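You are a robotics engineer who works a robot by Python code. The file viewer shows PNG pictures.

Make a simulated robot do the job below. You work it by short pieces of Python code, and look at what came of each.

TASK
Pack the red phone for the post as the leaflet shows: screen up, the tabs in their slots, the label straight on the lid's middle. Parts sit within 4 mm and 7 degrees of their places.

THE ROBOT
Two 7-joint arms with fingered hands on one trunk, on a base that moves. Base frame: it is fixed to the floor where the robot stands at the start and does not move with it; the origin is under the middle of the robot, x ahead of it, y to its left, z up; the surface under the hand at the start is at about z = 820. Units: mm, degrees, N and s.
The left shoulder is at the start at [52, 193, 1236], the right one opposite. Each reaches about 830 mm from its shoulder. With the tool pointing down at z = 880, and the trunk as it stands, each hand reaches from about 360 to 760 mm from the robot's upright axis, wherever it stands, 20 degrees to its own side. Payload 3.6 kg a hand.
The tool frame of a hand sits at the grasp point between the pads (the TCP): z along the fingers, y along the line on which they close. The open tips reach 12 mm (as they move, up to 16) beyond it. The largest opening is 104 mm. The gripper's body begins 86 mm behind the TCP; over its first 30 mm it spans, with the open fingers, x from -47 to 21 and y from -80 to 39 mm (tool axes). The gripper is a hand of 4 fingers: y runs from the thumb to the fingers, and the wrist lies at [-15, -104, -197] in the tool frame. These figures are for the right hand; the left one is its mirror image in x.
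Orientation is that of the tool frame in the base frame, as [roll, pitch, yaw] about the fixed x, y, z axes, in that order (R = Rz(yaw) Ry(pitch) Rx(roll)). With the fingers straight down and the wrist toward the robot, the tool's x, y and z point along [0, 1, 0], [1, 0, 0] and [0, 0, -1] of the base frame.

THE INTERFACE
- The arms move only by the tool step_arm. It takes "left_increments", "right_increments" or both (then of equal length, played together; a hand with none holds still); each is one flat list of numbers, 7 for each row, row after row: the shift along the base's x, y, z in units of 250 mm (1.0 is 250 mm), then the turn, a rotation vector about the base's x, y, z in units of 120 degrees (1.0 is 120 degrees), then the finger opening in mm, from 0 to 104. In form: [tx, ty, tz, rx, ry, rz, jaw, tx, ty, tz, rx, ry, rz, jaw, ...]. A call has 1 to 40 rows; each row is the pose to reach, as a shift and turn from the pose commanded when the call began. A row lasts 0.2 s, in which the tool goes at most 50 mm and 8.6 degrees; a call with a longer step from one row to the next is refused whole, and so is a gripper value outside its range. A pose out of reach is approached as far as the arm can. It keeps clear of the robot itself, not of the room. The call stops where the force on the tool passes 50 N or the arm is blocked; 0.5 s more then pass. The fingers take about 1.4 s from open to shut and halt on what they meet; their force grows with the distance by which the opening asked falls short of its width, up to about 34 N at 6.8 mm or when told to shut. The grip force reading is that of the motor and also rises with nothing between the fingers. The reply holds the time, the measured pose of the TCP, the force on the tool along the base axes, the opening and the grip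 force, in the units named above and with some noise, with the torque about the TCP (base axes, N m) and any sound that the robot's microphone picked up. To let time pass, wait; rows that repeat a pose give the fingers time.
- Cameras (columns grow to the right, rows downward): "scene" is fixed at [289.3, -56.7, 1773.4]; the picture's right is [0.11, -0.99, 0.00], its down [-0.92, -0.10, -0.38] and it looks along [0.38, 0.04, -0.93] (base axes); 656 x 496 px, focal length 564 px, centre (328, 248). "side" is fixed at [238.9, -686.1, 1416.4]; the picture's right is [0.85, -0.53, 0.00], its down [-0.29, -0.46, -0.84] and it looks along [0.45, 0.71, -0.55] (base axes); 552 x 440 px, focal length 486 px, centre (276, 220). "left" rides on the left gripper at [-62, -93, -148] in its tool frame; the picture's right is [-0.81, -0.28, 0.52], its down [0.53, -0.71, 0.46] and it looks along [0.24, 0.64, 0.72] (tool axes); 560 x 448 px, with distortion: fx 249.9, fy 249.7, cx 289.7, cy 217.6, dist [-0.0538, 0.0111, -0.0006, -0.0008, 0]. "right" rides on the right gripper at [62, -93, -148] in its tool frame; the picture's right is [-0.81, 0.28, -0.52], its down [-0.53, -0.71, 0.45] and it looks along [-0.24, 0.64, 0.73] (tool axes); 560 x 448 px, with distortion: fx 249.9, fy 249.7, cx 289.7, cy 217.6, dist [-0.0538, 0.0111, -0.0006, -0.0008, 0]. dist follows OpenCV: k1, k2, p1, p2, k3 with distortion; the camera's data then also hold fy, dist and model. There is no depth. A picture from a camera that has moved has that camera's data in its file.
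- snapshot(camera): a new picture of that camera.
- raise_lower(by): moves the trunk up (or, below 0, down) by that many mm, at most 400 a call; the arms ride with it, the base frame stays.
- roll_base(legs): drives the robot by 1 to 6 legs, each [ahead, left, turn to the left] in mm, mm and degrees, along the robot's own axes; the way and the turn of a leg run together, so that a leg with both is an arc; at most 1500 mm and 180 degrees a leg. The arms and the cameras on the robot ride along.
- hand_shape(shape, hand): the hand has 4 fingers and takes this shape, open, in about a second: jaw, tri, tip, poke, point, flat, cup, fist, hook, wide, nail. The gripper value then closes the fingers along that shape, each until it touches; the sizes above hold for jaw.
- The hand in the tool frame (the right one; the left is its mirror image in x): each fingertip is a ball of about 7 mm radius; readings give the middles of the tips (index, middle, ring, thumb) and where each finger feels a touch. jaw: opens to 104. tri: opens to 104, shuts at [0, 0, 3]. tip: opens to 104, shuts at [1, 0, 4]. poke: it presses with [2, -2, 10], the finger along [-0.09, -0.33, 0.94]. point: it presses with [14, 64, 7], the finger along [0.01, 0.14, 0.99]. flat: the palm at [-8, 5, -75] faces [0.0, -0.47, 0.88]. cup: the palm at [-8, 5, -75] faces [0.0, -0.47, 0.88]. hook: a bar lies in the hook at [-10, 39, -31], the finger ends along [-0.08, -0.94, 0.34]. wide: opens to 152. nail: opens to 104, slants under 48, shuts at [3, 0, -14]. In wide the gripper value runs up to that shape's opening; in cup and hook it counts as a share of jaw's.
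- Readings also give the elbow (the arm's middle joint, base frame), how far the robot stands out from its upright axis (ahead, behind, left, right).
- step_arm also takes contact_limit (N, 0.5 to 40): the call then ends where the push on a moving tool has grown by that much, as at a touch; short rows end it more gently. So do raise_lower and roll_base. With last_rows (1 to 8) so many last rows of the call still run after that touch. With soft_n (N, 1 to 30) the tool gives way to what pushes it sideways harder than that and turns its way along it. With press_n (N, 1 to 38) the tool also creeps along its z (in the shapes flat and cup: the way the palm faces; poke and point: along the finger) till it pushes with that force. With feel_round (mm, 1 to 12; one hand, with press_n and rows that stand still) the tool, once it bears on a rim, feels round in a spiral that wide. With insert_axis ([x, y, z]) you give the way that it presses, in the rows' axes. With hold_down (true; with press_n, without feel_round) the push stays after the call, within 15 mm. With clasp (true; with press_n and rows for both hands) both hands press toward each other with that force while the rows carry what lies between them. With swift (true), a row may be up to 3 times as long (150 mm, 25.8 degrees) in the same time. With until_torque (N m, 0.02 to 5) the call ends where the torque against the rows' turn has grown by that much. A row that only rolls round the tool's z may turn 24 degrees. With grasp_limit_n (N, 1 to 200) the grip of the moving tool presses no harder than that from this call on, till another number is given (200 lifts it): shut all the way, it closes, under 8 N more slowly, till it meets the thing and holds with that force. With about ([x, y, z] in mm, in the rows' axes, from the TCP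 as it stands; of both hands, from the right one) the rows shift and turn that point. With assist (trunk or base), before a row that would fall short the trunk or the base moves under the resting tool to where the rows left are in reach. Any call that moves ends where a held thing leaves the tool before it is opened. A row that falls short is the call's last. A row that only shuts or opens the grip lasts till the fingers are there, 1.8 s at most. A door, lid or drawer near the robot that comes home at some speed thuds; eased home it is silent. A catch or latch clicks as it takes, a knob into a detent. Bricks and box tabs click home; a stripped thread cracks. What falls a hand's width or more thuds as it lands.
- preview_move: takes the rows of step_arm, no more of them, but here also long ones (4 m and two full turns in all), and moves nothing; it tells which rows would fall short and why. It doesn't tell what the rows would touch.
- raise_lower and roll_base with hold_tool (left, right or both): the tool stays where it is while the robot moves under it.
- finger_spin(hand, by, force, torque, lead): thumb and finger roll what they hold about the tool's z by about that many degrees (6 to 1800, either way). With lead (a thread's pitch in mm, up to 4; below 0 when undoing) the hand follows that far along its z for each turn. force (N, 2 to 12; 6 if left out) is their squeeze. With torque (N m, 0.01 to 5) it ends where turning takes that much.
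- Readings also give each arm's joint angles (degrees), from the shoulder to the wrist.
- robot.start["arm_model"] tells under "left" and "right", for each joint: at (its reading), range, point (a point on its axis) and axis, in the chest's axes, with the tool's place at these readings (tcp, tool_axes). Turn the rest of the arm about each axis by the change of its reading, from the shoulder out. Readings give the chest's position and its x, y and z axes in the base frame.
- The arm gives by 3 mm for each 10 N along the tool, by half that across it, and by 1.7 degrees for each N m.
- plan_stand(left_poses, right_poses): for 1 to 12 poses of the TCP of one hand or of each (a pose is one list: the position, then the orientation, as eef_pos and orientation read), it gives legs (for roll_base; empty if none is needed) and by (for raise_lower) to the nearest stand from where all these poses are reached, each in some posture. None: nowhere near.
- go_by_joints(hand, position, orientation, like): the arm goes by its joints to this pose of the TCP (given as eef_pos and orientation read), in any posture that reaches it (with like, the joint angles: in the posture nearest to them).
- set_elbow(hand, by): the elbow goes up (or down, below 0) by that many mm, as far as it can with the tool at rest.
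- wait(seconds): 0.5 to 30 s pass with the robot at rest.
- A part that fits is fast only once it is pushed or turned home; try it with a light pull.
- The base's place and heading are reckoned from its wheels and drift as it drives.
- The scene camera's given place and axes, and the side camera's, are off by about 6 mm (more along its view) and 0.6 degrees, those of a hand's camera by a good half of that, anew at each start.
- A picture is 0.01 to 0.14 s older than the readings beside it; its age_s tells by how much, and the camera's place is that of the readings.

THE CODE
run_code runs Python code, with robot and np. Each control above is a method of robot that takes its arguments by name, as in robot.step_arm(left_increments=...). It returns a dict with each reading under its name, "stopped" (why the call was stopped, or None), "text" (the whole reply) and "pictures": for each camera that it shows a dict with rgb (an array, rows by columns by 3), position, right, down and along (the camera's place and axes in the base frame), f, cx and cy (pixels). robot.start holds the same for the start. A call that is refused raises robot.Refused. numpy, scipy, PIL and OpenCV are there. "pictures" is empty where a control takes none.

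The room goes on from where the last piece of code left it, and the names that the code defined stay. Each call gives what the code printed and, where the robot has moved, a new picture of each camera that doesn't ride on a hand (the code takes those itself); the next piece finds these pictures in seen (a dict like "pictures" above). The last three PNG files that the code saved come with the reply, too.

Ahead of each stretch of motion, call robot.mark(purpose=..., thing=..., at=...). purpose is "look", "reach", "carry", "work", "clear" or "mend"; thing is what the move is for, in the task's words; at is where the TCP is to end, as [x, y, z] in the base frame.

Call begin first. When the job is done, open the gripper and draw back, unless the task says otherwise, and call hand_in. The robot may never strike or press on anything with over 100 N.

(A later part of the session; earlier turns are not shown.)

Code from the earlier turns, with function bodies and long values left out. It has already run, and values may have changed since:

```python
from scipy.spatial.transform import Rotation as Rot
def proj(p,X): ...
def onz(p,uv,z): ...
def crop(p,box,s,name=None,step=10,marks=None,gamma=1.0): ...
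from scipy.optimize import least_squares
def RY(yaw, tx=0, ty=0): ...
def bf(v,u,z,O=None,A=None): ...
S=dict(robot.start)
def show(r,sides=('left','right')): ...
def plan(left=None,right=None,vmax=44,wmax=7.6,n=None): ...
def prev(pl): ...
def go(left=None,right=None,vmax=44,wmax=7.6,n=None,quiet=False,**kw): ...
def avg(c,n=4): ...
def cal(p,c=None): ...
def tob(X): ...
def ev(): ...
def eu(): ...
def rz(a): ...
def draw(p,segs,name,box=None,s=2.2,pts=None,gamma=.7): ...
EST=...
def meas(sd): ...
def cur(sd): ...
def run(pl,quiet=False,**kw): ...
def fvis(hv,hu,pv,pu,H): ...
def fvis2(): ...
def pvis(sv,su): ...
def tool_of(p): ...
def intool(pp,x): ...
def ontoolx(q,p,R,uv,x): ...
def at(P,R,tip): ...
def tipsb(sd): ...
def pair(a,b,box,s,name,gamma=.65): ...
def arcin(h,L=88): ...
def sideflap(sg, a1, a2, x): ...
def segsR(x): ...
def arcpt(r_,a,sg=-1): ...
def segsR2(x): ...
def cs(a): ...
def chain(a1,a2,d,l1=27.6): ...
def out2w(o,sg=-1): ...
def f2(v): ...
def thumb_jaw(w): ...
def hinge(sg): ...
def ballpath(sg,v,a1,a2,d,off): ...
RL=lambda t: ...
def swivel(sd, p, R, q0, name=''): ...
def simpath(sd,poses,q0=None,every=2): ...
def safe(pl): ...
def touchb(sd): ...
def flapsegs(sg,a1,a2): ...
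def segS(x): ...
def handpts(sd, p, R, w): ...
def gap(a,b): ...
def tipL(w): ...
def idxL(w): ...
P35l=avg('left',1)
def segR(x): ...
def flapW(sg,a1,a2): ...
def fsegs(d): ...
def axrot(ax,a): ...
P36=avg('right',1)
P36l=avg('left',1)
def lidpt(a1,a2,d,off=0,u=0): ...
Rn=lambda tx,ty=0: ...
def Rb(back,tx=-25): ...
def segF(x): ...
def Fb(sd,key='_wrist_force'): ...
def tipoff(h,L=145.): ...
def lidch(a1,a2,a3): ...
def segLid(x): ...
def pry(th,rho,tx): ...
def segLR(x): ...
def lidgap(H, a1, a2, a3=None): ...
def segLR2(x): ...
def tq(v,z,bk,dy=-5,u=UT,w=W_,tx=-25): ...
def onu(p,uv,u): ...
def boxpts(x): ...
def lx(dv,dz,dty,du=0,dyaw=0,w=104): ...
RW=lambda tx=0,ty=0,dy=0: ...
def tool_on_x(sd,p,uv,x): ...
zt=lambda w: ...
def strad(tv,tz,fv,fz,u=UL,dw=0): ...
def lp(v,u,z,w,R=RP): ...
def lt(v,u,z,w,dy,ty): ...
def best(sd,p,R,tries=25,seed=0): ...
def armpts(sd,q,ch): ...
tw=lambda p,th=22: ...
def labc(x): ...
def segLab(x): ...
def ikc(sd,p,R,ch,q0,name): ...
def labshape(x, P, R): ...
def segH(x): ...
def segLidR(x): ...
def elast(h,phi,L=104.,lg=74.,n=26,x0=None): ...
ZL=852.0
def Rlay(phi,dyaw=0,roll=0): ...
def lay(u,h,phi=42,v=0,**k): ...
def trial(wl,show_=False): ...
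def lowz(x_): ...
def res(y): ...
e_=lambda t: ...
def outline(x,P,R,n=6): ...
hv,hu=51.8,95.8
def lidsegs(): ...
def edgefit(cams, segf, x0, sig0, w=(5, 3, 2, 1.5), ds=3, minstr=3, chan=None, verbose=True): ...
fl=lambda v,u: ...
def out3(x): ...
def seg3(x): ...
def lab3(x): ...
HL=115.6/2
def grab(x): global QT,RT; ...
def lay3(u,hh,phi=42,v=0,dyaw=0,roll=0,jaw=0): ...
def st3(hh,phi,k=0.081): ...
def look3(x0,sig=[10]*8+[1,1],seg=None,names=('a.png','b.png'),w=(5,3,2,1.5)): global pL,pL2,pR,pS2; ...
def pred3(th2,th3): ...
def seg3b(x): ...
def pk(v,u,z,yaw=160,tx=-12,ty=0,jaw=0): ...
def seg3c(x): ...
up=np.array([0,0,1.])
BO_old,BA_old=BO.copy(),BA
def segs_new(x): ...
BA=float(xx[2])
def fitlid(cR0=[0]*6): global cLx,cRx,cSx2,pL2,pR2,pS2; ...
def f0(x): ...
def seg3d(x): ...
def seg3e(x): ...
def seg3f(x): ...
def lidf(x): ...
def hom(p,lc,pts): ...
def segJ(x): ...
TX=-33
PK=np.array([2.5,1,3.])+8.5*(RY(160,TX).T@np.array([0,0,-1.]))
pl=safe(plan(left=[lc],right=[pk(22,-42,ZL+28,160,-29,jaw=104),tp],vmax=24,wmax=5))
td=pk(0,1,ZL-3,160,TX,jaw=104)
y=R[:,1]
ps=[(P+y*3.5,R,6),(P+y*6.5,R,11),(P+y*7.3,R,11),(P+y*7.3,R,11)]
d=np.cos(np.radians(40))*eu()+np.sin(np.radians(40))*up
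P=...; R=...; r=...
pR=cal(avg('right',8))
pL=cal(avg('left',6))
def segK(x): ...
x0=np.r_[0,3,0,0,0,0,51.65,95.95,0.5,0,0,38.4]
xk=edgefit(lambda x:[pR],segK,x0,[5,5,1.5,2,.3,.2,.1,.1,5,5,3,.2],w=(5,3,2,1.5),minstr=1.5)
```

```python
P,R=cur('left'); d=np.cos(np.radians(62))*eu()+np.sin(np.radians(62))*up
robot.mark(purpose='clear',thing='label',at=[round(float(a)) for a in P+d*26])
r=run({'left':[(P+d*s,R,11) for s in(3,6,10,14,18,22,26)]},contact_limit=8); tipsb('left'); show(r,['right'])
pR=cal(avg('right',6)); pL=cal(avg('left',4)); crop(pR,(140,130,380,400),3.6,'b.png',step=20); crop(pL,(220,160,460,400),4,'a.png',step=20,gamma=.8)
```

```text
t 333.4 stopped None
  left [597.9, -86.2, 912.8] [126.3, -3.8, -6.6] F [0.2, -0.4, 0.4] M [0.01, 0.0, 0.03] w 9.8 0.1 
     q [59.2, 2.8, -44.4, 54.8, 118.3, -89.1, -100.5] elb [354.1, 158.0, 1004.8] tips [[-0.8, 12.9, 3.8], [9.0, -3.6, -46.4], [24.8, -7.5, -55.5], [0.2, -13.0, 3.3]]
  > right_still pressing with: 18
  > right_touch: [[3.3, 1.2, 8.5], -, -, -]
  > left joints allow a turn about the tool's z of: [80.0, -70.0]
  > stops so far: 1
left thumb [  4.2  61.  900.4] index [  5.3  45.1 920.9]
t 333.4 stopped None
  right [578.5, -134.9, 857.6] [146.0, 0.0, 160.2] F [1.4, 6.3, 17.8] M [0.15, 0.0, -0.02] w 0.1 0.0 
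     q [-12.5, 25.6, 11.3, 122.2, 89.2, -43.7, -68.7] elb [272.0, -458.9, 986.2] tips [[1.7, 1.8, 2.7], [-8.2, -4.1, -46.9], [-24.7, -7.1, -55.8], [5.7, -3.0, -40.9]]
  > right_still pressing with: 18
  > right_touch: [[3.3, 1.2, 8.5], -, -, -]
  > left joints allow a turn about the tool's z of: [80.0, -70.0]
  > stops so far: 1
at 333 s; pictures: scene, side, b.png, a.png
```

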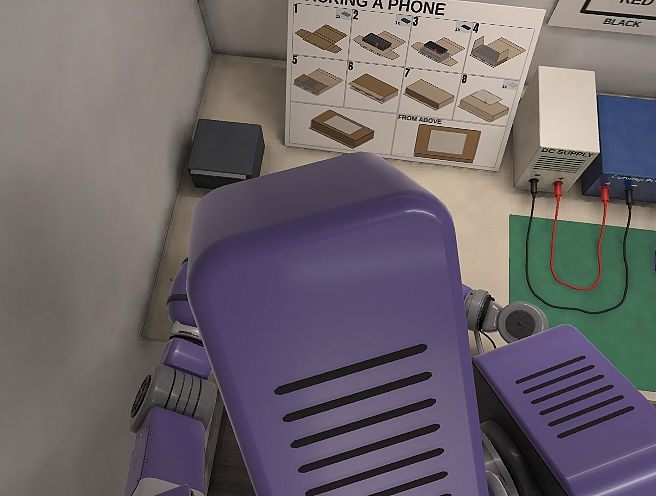

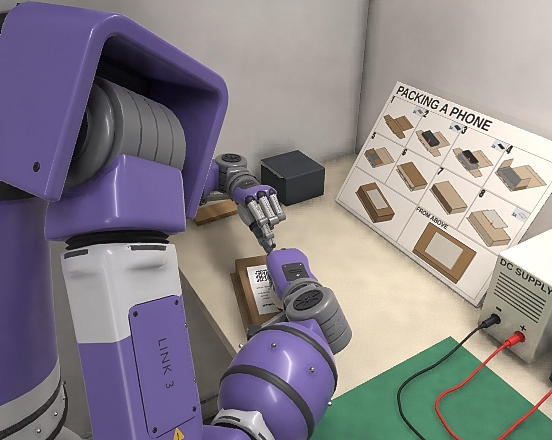

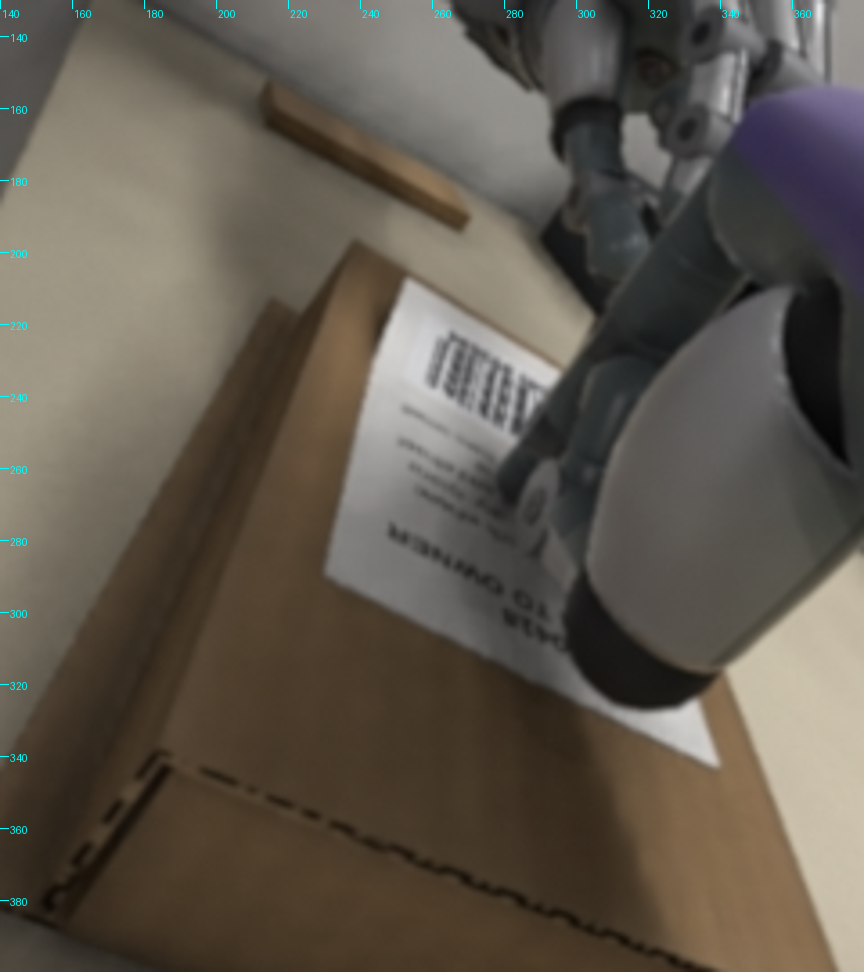

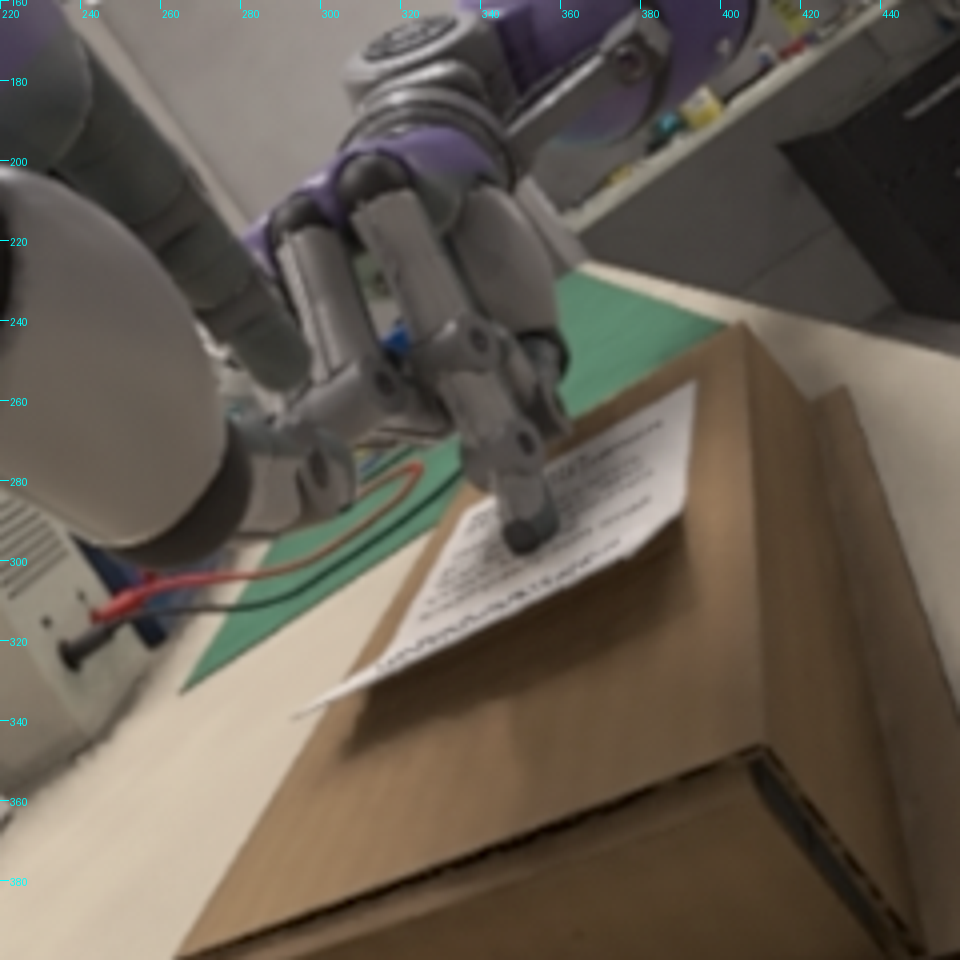

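```python
BO=bf(1.2,8,0)[:2]; BA=BA+1.2; BL=np.stack([ev(),eu(),[0,0,1.]],1)
EST['right']=meas('right')
P,R=cur('left'); R3=axrot(ev(),12)@R
if R3[2,2]>R[2,2]: R3=axrot(ev(),-12)@R
tl=(np.array([613,-42,972.]),R3,40)
Pr,Rr=cur('right'); TX=-26; PK=np.array([2.,1.5,3.])+8*(RY(160,TX).T@np.array([0,0,-1.]))
tr=pk(0,40,ZL+22,160,TX,jaw=104)
pl=plan(left=[tl],vmax=22,wmax=4); n_=len(pl['left'])
pr=plan(right=[(Pr+[0,0,20],Rr,104),pk(0,18,ZL+26,160,-29,jaw=104),tr],n=n_+1)['right']
pl={'left':pl['left']+[tl],'right':pr}; safe(pl); prev(pl)
for a,b in zip(pl['left'],pl['right']): print(tob(a[0]).round(),tob(b[0]+b[1]@PK).round())
robot.mark(purpose='reach',thing='label',at=[round(float(a)) for a in tr[0]])
r=run(pl); tipsb('right')
pR=cal(avg('right',6)); pL=cal(avg('left',6)); draw(pR,lidsegs(),'b.png',box=(100,130,400,448),s=3.2); draw(pL,lidsegs(),'a.png',box=(260,170,520,448),s=3.8)
```

```text
left elbow y max 202 err 0.001 q end [ 66.  10. -45.  69. 115. -87. -88.]
rows {'left': 6, 'right': 6} every row is in reach
left fingertips at the last pose, as now bent (base frame): [[609.0, -54.0, 978.0], [622.0, -8.0, 1005.0], [639.0, -2.0, 1012.0], [614.0, -34.0, 961.0]]
right fingertips at the last pose, as now bent (base frame): [[590.0, -96.0, 875.0], [592.0, -124.0, 918.0], [605.0, -135.0, 924.0], [579.0, -115.0, 913.0]]
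[  4.  55. 920.] [ -1.  -0. 856.]
[  4.  66. 935.] [ -1.  -0. 870.]
[  5.  78. 951.] [ -0.   9. 876.]
[  5.  90. 966.] [  0.  23. 878.]
[  5.  94. 972.] [  0.  34. 876.]
[  5.  94. 972.] [  0.  40. 874.]
t 335.0 stopped None
  left [613.2, -41.6, 971.5] [137.9, -6.1, -7.5] F [-0.8, 0.2, 0.8] M [0.01, 0.0, 0.0] w 37.8 0.1 
     q [65.7, 9.6, -43.9, 69.3, 114.0, -87.6, -87.1] elb [357.4, 202.3, 1028.7] tips [[-0.2, 26.7, 3.0], [8.8, -2.8, -46.3], [24.8, -7.5, -55.5], [-0.1, -28.5, 3.4]]
  right [592.5, -98.0, 877.1] [155.3, 0.0, 159.7] F [-0.2, -0.1, 0.5] M [0.01, 0.01, -0.01] w 0.1 0.0 
     q [-2.2, 27.9, 3.6, 129.0, 62.0, -50.0, -38.5] elb [317.2, -445.1, 971.5] tips [[1.7, 1.8, 2.7], [-8.2, -4.1, -46.9], [-24.7, -7.1, -55.8], [5.7, -3.0, -40.9]]
  > left joints allow a turn about the tool's z of: [100.0, -230.0]
  > right joints allow a turn about the tool's z of: [40.0, -260.0]
  > stops so far: 1
right thumb [ -3.9  15.3 913. ] index [  1.   37.7 875.4]
at 335 s; pictures: scene, side, b.png, a.png
```

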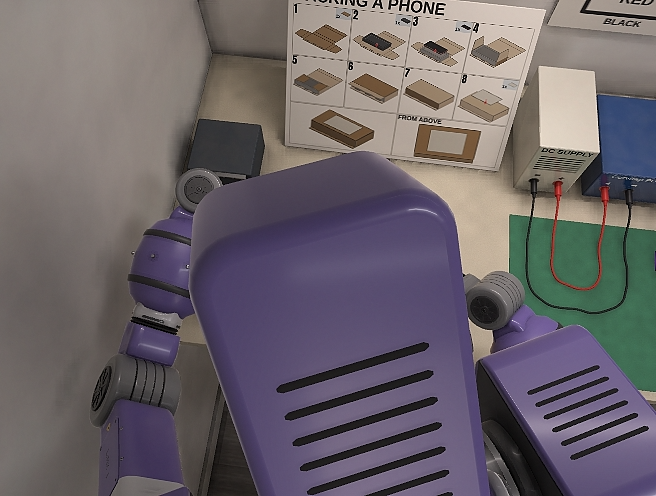

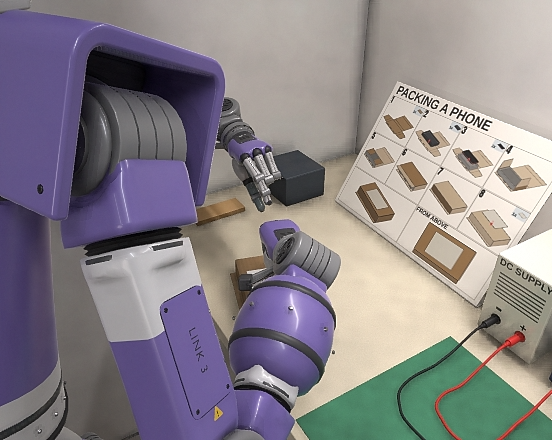

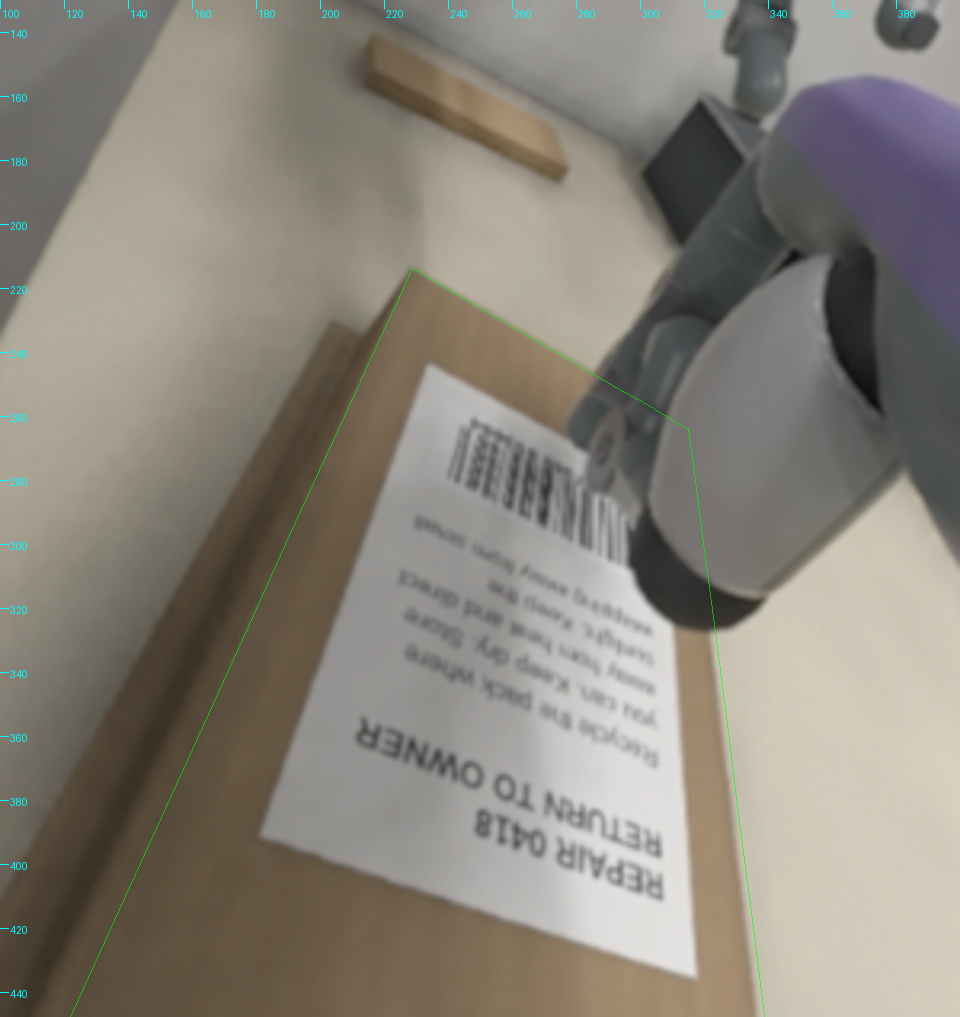

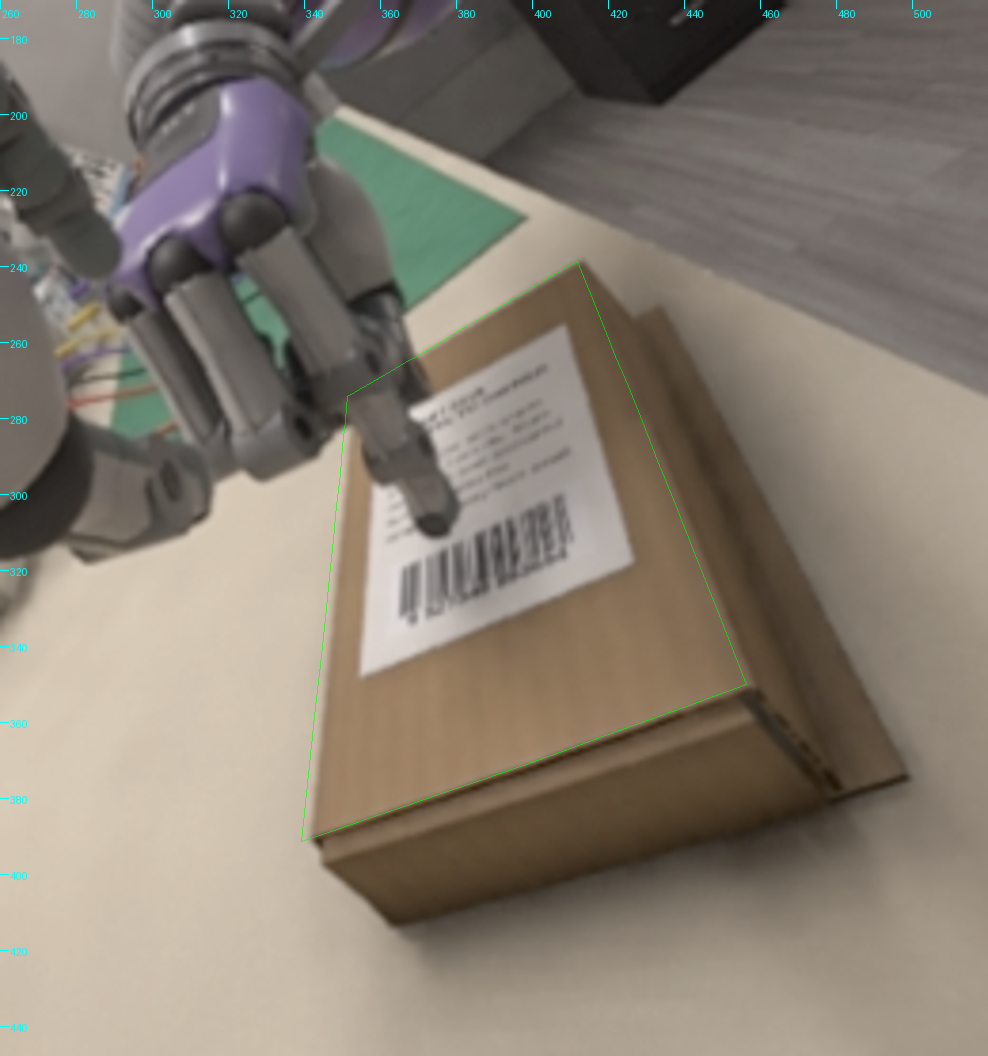

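```python
def dab(v,u,F=9,hold=4,via=None):
    td=pk(v,u,ZL-4,160,TX,jaw=104)
    robot.mark(purpose='work',thing='label',at=[round(float(a)) for a in pk(v,u,ZL,160,TX)[0]])
    if via: r=go(right=via+[pk(v,u,ZL+7,160,TX,jaw=104)],vmax=22,quiet=True); assert not r['stopped'],r['stopped']
    r=go(right=[td],vmax=5,contact_limit=3,quiet=True); print(r['stopped'] and r['stopped'][:60]); tipsb('right')
    P,R=meas('right'); assert tob(P+R@PK)[2]<ZL+5
    r=run({'right':[(P,R,104)]*hold},press_n=F,insert_axis=[0,0,-1],quiet=True); print(r['stopped'],S['right_wrist_force'],S['right_mean force'],S['right_touch']); tipsb('right')
dab(0,42)
pL=cal(avg('left',4)); crop(pL,(300,220,510,430),4.6,'a.png',step=20,gamma=.8)
P,R=cur('right')
dab(0,-40,via=[(P+[0,0,14],R,104),pk(0,0,ZL+17,160,TX,jaw=104),pk(0,-36,ZL+13,160,TX,jaw=104)])
pR=cal(avg('right',6)); pL=cal(avg('left',6)); crop(pR,(140,150,400,420),3.6,'b.png',step=20); crop(pL,(300,220,510,430),4.6,'c.png',step=20,gamma=.8)
```

```text
stopped in row 6 (right hand): the force on the tool changed
right thumb [ -4.8  18.  897.2] index [ -0.1  41.2 860.1]
None [0.0, 0.1, 9.2] [-0.82, 0.21, 7.29] [[5.1, 3.0, 11.4], None, None, None]
right thumb [ -4.7  17.8 896.6] index [ -0.   41.3 859.7]
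stopped in row 3 (right hand): the force on the tool changed
right thumb [ -3.8 -62.7 895.7] index [  0.5 -42.4 856.7]
None [-1.0, -1.9, 8.3] [-0.78, -1.21, 6.85] [[4.0, 3.0, 10.4], None, None, None]
right thumb [ -4.  -63.7 896. ] index [  0.8 -41.1 858.8]
at 342 s; pictures: scene, side, a.png, b.png, c.png
```

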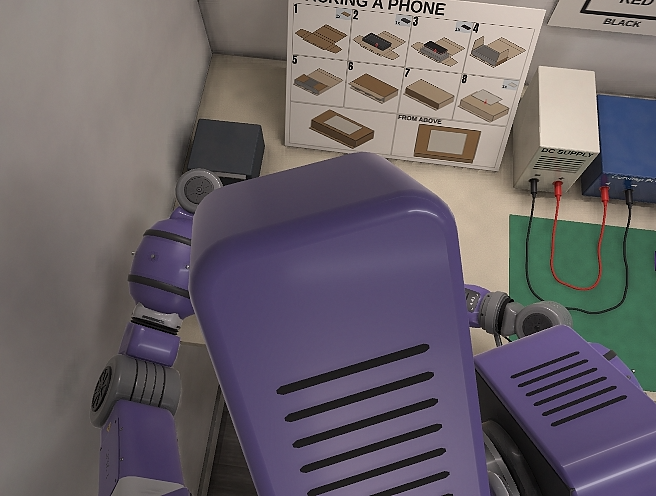

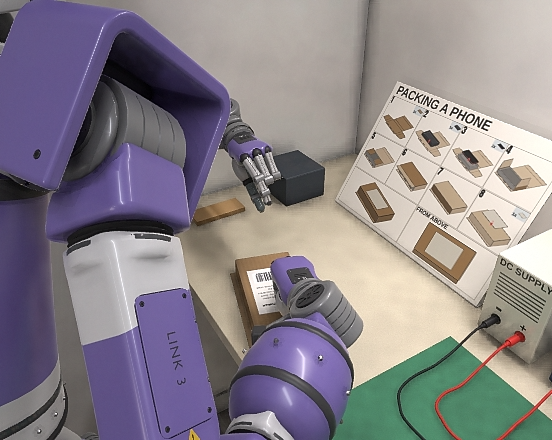

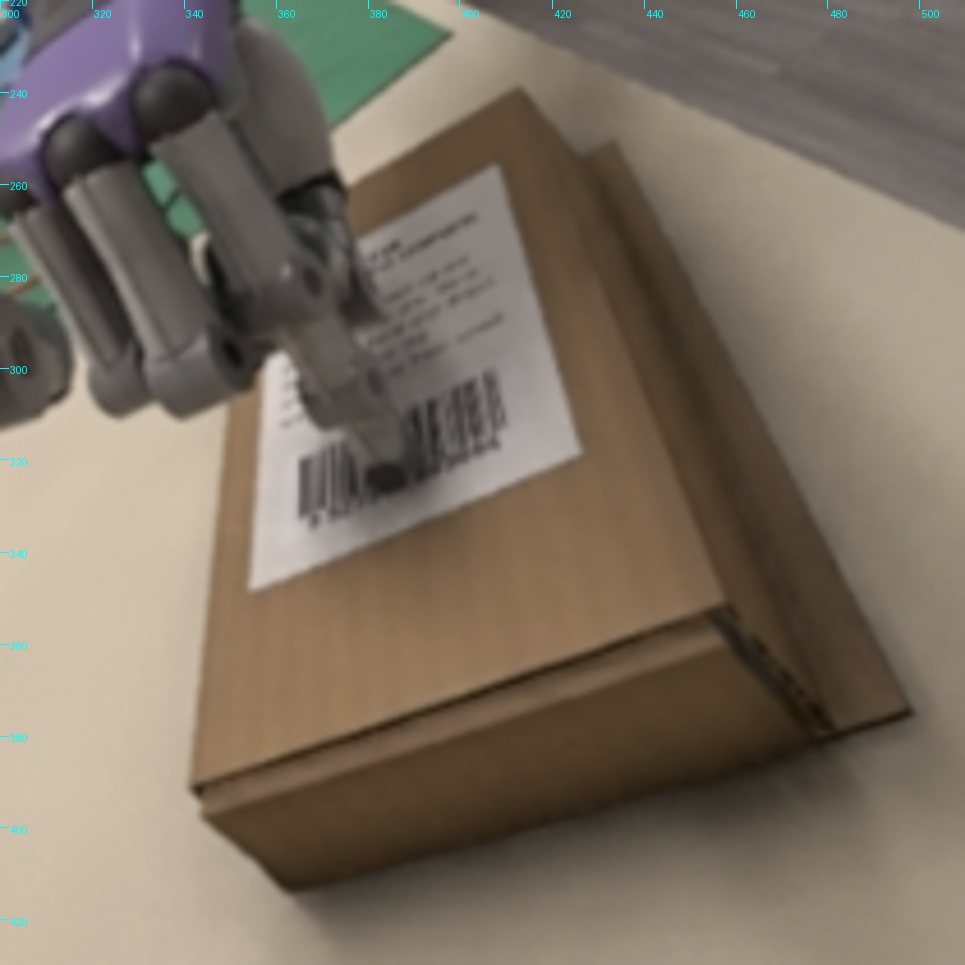

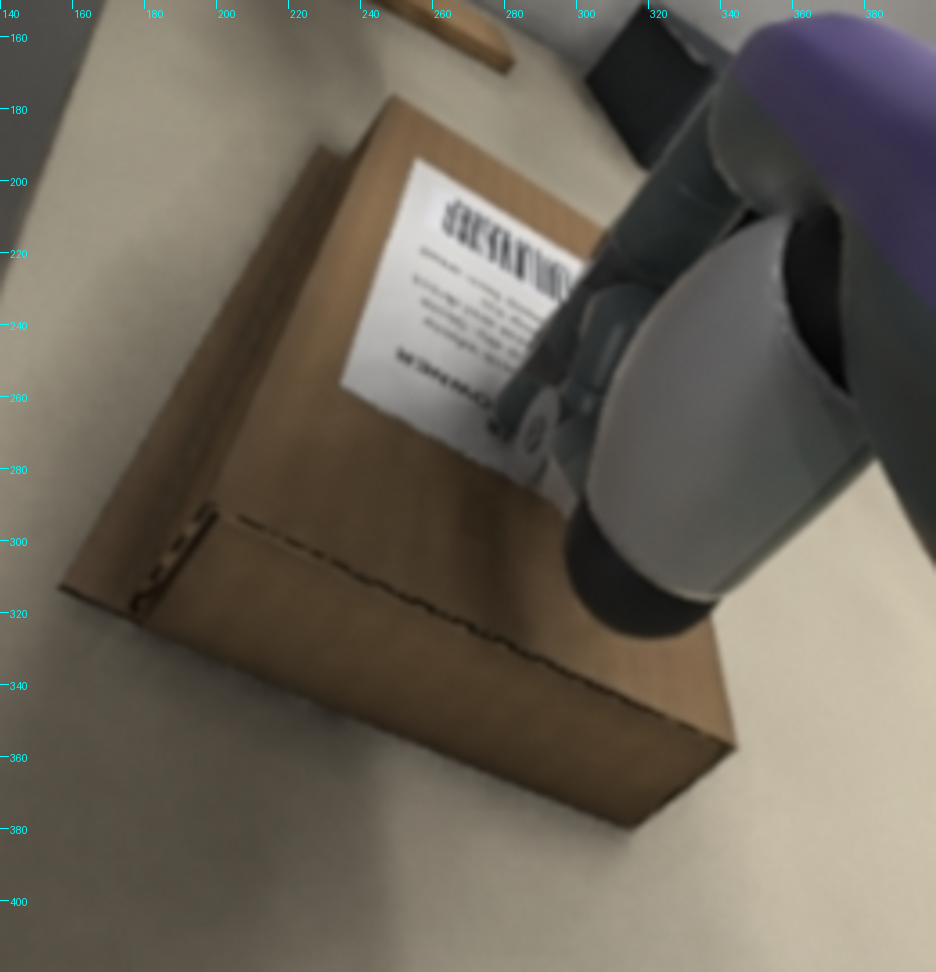

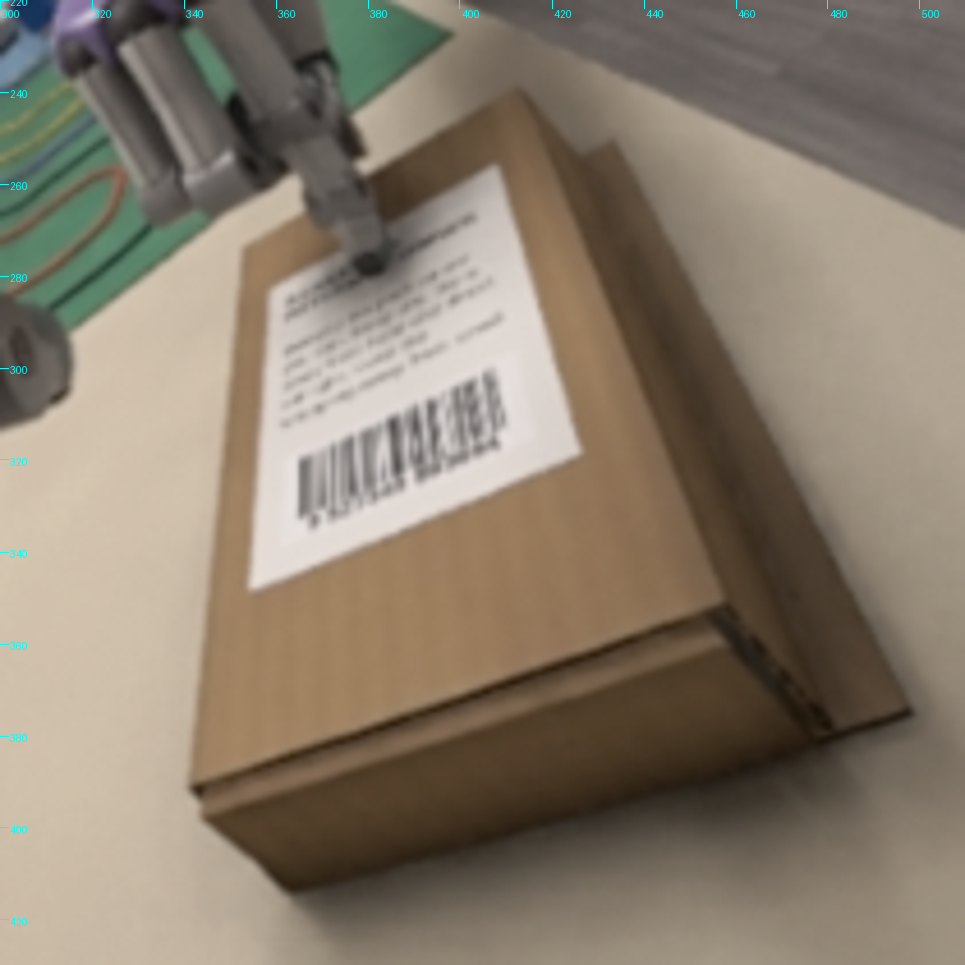

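```python
pL=cal(avg('left',12)); pR=cal(avg('right',10))
crop(pL,(330,370,400,425),13,'a.png',step=10,gamma=.6); crop(pL,(435,335,505,395),13,'b.png',step=10,gamma=.6); crop(pR,(150,270,360,390),5,'c.png',step=10,gamma=.6)
def segM(x):
    g=lidf(x); a,b=x[6],x[7]; cv,cu,ya,lw,ll=x[8:13]; c,s=np.cos(np.radians(ya)),np.sin(np.radians(ya))
    L=lambda t,d:g(cv+c*t-s*d,cu+s*t+c*d,.3)
    return [[(g(-a,-b),g(-a,b)),(g(-a,b),g(a,b)),(g(a,-b),g(a,b)),(g(-a,-b),g(-10,-b)),(g(35,-b),g(a,-b)),(L(-lw,-ll),L(-10,-ll)),(L(20,-ll),L(lw,-ll)),(L(-lw,-ll),L(-lw,ll)),(L(lw,-ll),L(lw,ll)),(L(-lw,ll),L(lw,ll))]]
lc=[(413,239),(457.5,351.5),(341.5,391.2),(353,273.5)]
o=least_squares(lambda x:np.r_[np.concatenate([proj(pL,lidf(np.r_[x,0])(v,u)[None])[0]-uv for uv,(v,u) in zip(lc,((-hv,-hu),(-hv,hu),(hv,hu),(hv,-hu)))]),x[2]/1.5,x[4]/.5,x[5]/.5],np.zeros(6)); print(o.x.round(1),o.fun.round(1))
xm=edgefit(lambda x:[pL],segM,np.r_[o.x,51.65,95.95,1,1,0,38.3,57.8],[3,3,1.5,2,.5,.5,.2,.2,5,5,3,.5,1],w=(2,1.5,1.2),minstr=1.5); print(xm.round(2))
```

```text
[-1.2  0.3 -2.4 -0.3  0.1 -0.2] [ 0.3 -0.8  0.5 -0.4 -1.2  0.2 -0.3  0.3 -1.6  0.2 -0.3]
   seg res [(0, 60, -0.0), (1, 34, -0.0), (2, 63, -0.0), (3, 13, -0.0), (4, 5, 0.1), (5, 9, 0.0), (6, 6, -0.0), (7, 38, -0.0), (8, 38, -0.0), (9, 25, -0.0)]
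[-1.02 -0.58 -3.02 -0.24  0.11 -0.19 51.63 95.93  0.87 -2.38 -0.49 38.51
 57.45]
at 342 s; pictures: a.png, b.png, c.png
```

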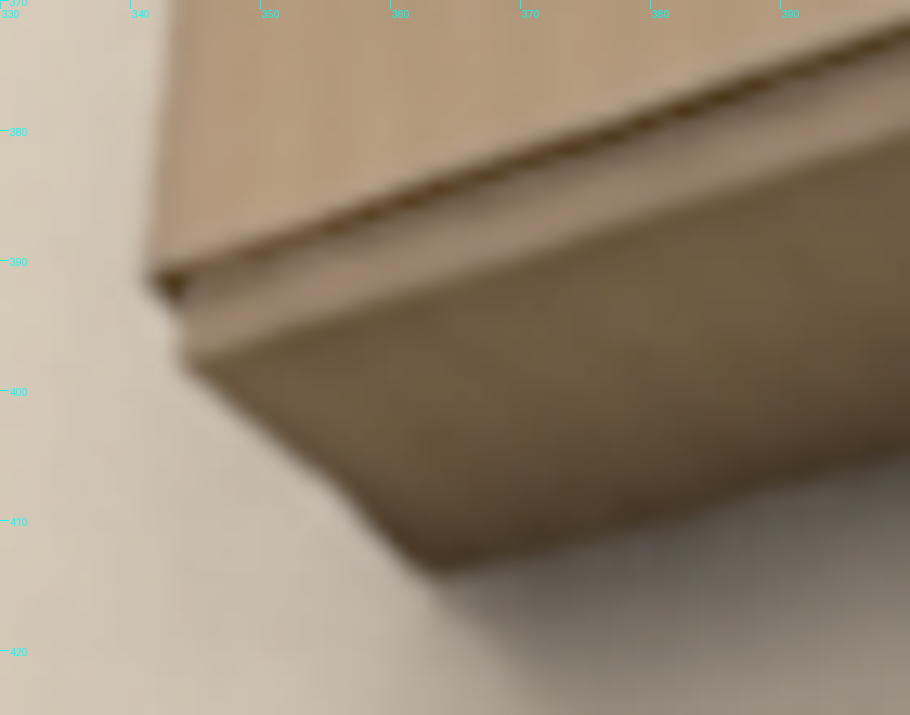

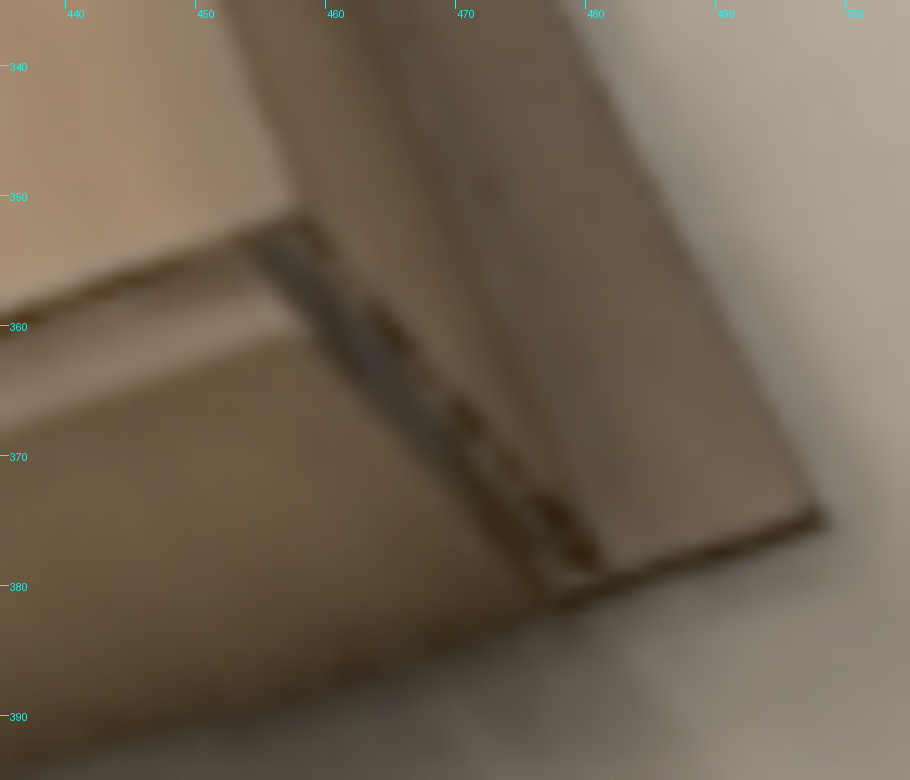

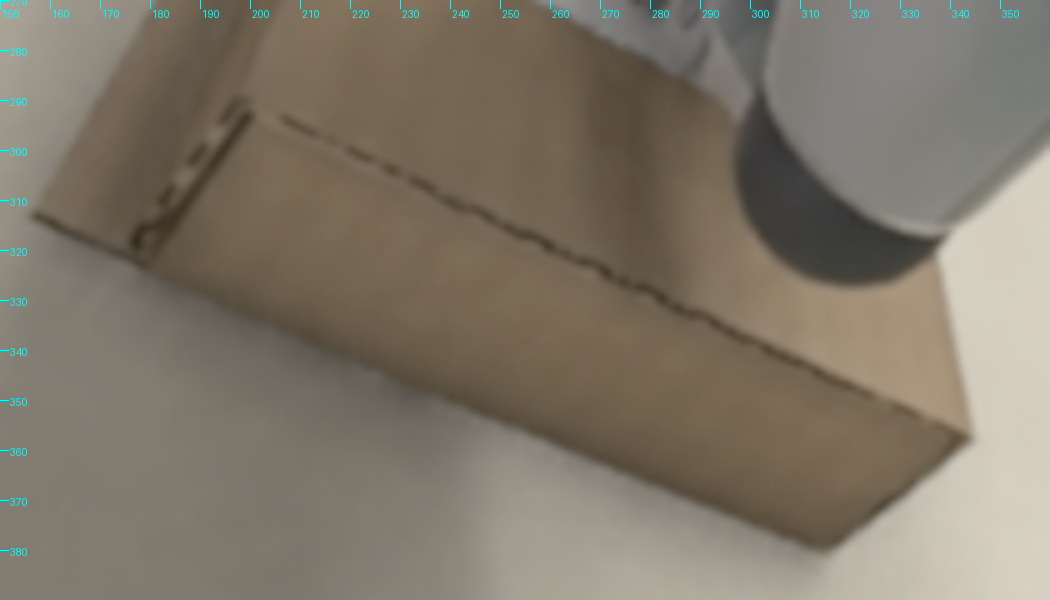

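```python
g=lidf(xm); O=g(0,0); A=np.stack([g(1,0)-O,g(0,1)-O,g(0,0,1)-O],1)
def onl(p,uv,ax,val):
    c=A.T@(p['position']-O); d=A.T@(onz(p,uv,800)-p['position']); return (c+d*(val-c[ax])/d[ax]).round(1)
print('cam',(A.T@(pL['position']-O)).round())
for nm,uv in(('lid +v top',(341.3,391)),('lid -v top',(458,350.8)),('wall top +v',(343.7,398)),('wall top -v',(457.5,360.3)),('bottom +v',(363,414.5)),('bottom -v',(477,382.2)),('lip',(498.8,375.8)),('kink',(356,407.7))):
    print(nm,[onl(pL,uv,2,z).tolist() for z in ((0,-1.5,-3,-4.5,-6) if 'top' in nm else (-29,-31,-32,-33))])
```

```text
cam [-94. 248. 160.]
lid +v top [[51.1, 96.0, 0.0], [52.4, 94.5, -1.5], [53.8, 93.1, -3.0], [55.1, 91.7, -4.5], [56.5, 90.3, -6.0]]
lid -v top [[-51.8, 95.9, 0.0], [-51.4, 94.5, -1.5], [-51.1, 93.1, -3.0], [-50.7, 91.6, -4.5], [-50.3, 90.2, -6.0]]
wall top +v [[47.6, 103.2, 0.0], [49.0, 101.9, -1.5], [50.3, 100.5, -3.0], [51.6, 99.1, -4.5], [52.9, 97.8, -6.0]]
wall top -v [[-49.3, 102.8, 0.0], [-48.9, 101.5, -1.5], [-48.4, 100.1, -3.0], [-48.0, 98.7, -4.5], [-47.6, 97.4, -6.0]]
bottom +v [[49.5, 98.2, -29.0], [51.1, 96.6, -31.0], [51.8, 95.9, -32.0], [52.6, 95.1, -33.0]]
bottom -v [[-48.6, 98.1, -29.0], [-48.1, 96.5, -31.0], [-47.9, 95.7, -32.0], [-47.6, 94.9, -33.0]]
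lip [[-63.5, 98.2, -29.0], [-63.2, 96.6, -31.0], [-63.0, 95.8, -32.0], [-62.8, 95.0, -33.0]]
kink [[57.5, 90.3, -29.0], [59.1, 88.7, -31.0], [59.9, 87.8, -32.0], [60.7, 87.0, -33.0]]
at 342 s; pictures: none, as the robot has not moved
```

```python
pics={k:v for k,v in globals().items() if isinstance(v,dict) and 'rgb' in v and 'position' in v}
for k,v in pics.items():
    if v['rgb'].shape[:2]==(448,560): print(k,v.get('cam'),tob(v['position']).round(),(BL.T@v['along']).round(2))
def camL(P,e):
    R=Rot.from_euler('xyz',e,degrees=True).as_matrix(); P0,R0=meas('left'); q=dict(pL); T=R@R0.T
    q['position']=np.array(P)+T@(pL['position']-P0)
    for k in('right','down','along'): q[k]=T@pL[k]
    return q
def rel(q,Ob,Ab,uv0,uv1):
    c0=bf(hv,hu,ZL,Ob,Ab); off=proj(q,c0[None])[0]-uv0; out=[]
    for dz in(-1.5,-3,-4.5):
        o=least_squares(lambda x:proj(q,bf(hv+x[0],hu+x[1],ZL+dz,Ob,Ab)[None])[0]-off-uv1,[0,0]); out.append(np.r_[o.x,dz].round(1).tolist())
    return off.round(1),out
print('t308',rel(camL([577.3,-136.4,875.4],[125.5,-7.7,-7.6]),BO_old,BA_old,(222.5,368.5),(222.7,374.5)))
print('t314',rel(camL([610.2,-44,958.9],[137.6,-10.1,-9.5]),[575.5,-137.5],-19.2,(339.6,376),(342.2,381.4)))
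print('now',rel(pL,BO,BA,(341.3,391),(343.7,398)))
```

```text
pR right [ -67. -193.  954.] [ 0.27  0.89 -0.37]
P4 left [ -89. -101.  986.] [ 0.67  0.16 -0.72]
P5 left [ -87. -100.  985.] [ 0.67  0.16 -0.73]
P7 left [ 32. 247. 986.] [-0.42  0.55 -0.72]
P8 left [ 32. 247. 987.] [-0.42  0.55 -0.73]
qR2 right [ -81. -342. 1063.] [ 0.32  0.72 -0.61]
pL left [ -93.  249. 1009.] [ 0.42 -0.9  -0.08]
q5 left [-90. -99. 986.] [ 0.67  0.16 -0.73]
q6 right [ -81. -342. 1063.] [ 0.33  0.72 -0.61]
pp right [ -85. -281.  963.] [ 0.33  0.67 -0.67]
P13 right [ -88. -289.  954.] [ 0.33  0.67 -0.66]
P14 right [ -86. -283.  954.] [ 0.33  0.67 -0.67]
P15 right [ -86. -281.  954.] [ 0.33  0.67 -0.67]
P16 right [ -85. -281.  963.] [ 0.33  0.67 -0.67]
P16l left [ -77.  -29. 1004.] [ 0.67  0.16 -0.72]
P17 right [ -85. -270.  994.] [ 0.33  0.67 -0.67]
P17l left [ -77.  -29. 1004.] [ 0.67  0.16 -0.72]
P18 right [ -81. -242. 1024.] [ 0.33  0.67 -0.67]
P18l left [ -78.  -29. 1005.] [ 0.67  0.16 -0.72]
P19 right [ -82. -281.  954.] [ 0.33  0.67 -0.66]
P20 right [ -73. -204. 1029.] [ 0.33  0.67 -0.66]
P20l left [ -78.  -29. 1004.] [ 0.67  0.16 -0.72]
P21 right [ -68. -155.  995.] [ 0.33  0.67 -0.66]
P21l left [ -78.  -29. 1004.] [ 0.67  0.16 -0.72]
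P22 right [ -76. -223.  970.] [ 0.35  0.82 -0.46]
P22l left [ -78.  -29. 1004.] [ 0.67  0.16 -0.72]
P23 right [ -76. -223.  970.] [ 0.35  0.82 -0.46]
P23l left [ -78.  -29. 1004.] [ 0.67  0.16 -0.72]
P24 right [ -73. -199.  975.] [ 0.35  0.81 -0.47]
P24l left [ -78.  -29. 1004.] [ 0.67  0.16 -0.72]
P25 right [ -79. -235. 1006.] [ 0.35  0.82 -0.46]
P25l left [ -78.  -29. 1004.] [ 0.67  0.16 -0.72]
P26l left [ -78.  -29. 1004.] [ 0.67  0.16 -0.72]
P27 right [ -54. -177.  996.] [ 0.33  0.72 -0.61]
P27l left [ -78.  -29. 1004.] [ 0.67  0.16 -0.72]
P28 right [ -54. -175.  996.] [ 0.33  0.71 -0.62]
P28l left [-18. 244. 984.] [ 0.16 -0.73 -0.67]
P29 right [ -54. -174.  996.] [ 0.33  0.71 -0.62]
P30 right [ -53. -174.  996.] [ 0.33  0.71 -0.62]
P31 right [ -53. -174.  997.] [ 0.34  0.71 -0.61]
P32 right [ -48. -232.  950.] [ 0.34  0.86 -0.38]
P33 right [ -48. -230.  950.] [ 0.35  0.86 -0.38]
P34 right [ -49. -230.  950.] [ 0.35  0.86 -0.38]
P35 right [ -48. -233.  952.] [ 0.35  0.85 -0.39]
P35l left [-156.   87.  908.] [ 0.62 -0.74 -0.27]
p_ left [-96. 152. 953.] [ 0.43 -0.9   0.05]
P36 right [ -47. -232.  951.] [ 0.35  0.85 -0.39]
P36l left [-159.   70.  901.] [ 0.63 -0.74 -0.26]
pRa right [ -24.  224. 1044.] [ 0.27  0.76 -0.59]
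pRlid right [  39. -220. 1041.] [ 0.27  0.63 -0.72]
pL2 left [-96. 153. 958.] [ 0.43 -0.9   0.04]
pR2 right [ -21. -254.  997.] [ 0.29  0.84 -0.46]
t308 (array([-4.9, -0.3]), [[-6.2, 6.1, -1.5], [2.8, 0.3, -3.0], [11.7, -5.5, -4.5]])
t314 (array([-1.9, -1.7]), [[-2.3, 5.1, -1.5], [-0.7, 3.4, -3.0], [0.8, 1.8, -4.5]])
now (array([-3.7, -1.5]), [[-2.2, 6.0, -1.5], [-0.9, 4.6, -3.0], [0.5, 3.2, -4.5]])
at 342 s; pictures: none, as the robot has not moved
```

```python
crop(P35l,(200,130,520,448),3,'a.png',step=20,gamma=.7); crop(P36l,(200,130,520,448),3,'b.png',step=20,gamma=.7); crop(P36,(140,130,400,420),3.4,'c.png',step=20,gamma=.7)
for k in('P35l','P36l'):
    q=globals()[k]; print(k,{a:(np.round(b,2) if isinstance(b,(np.ndarray,float)) else b) for a,b in q.items() if a not in('rgb',)})
```

```text
P35l {'position': array([457.6,   1.1, 908. ]), 'right': array([-0.04,  0.27, -0.96]), 'down': array([0.93, 0.36, 0.06]), 'along': array([ 0.36, -0.89, -0.27]), 'f': np.float64(249.9), 'cx': np.float64(289.7), 'cy': np.float64(217.6), 'fy': np.float64(249.7), 'dist': array([-0.05,  0.01, -0.  , -0.  ,  0.  ]), 'model': 'radial', 'age_s': np.float64(0.02), 'sd': array([0., 0., 0.]), 'cam': 'left'}
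P36l {'position': array([449.5, -15. , 900.8]), 'right': array([-0.03,  0.26, -0.96]), 'down': array([0.93, 0.36, 0.07]), 'along': array([ 0.37, -0.89, -0.26]), 'f': np.float64(249.9), 'cx': np.float64(289.7), 'cy': np.float64(217.6), 'fy': np.float64(249.7), 'dist': array([-0.05,  0.01, -0.  , -0.  ,  0.  ]), 'model': 'radial', 'age_s': np.float64(0.02), 'sd': array([0., 0., 0.]), 'cam': 'left'}
at 342 s; pictures: a.png, b.png, c.png
```

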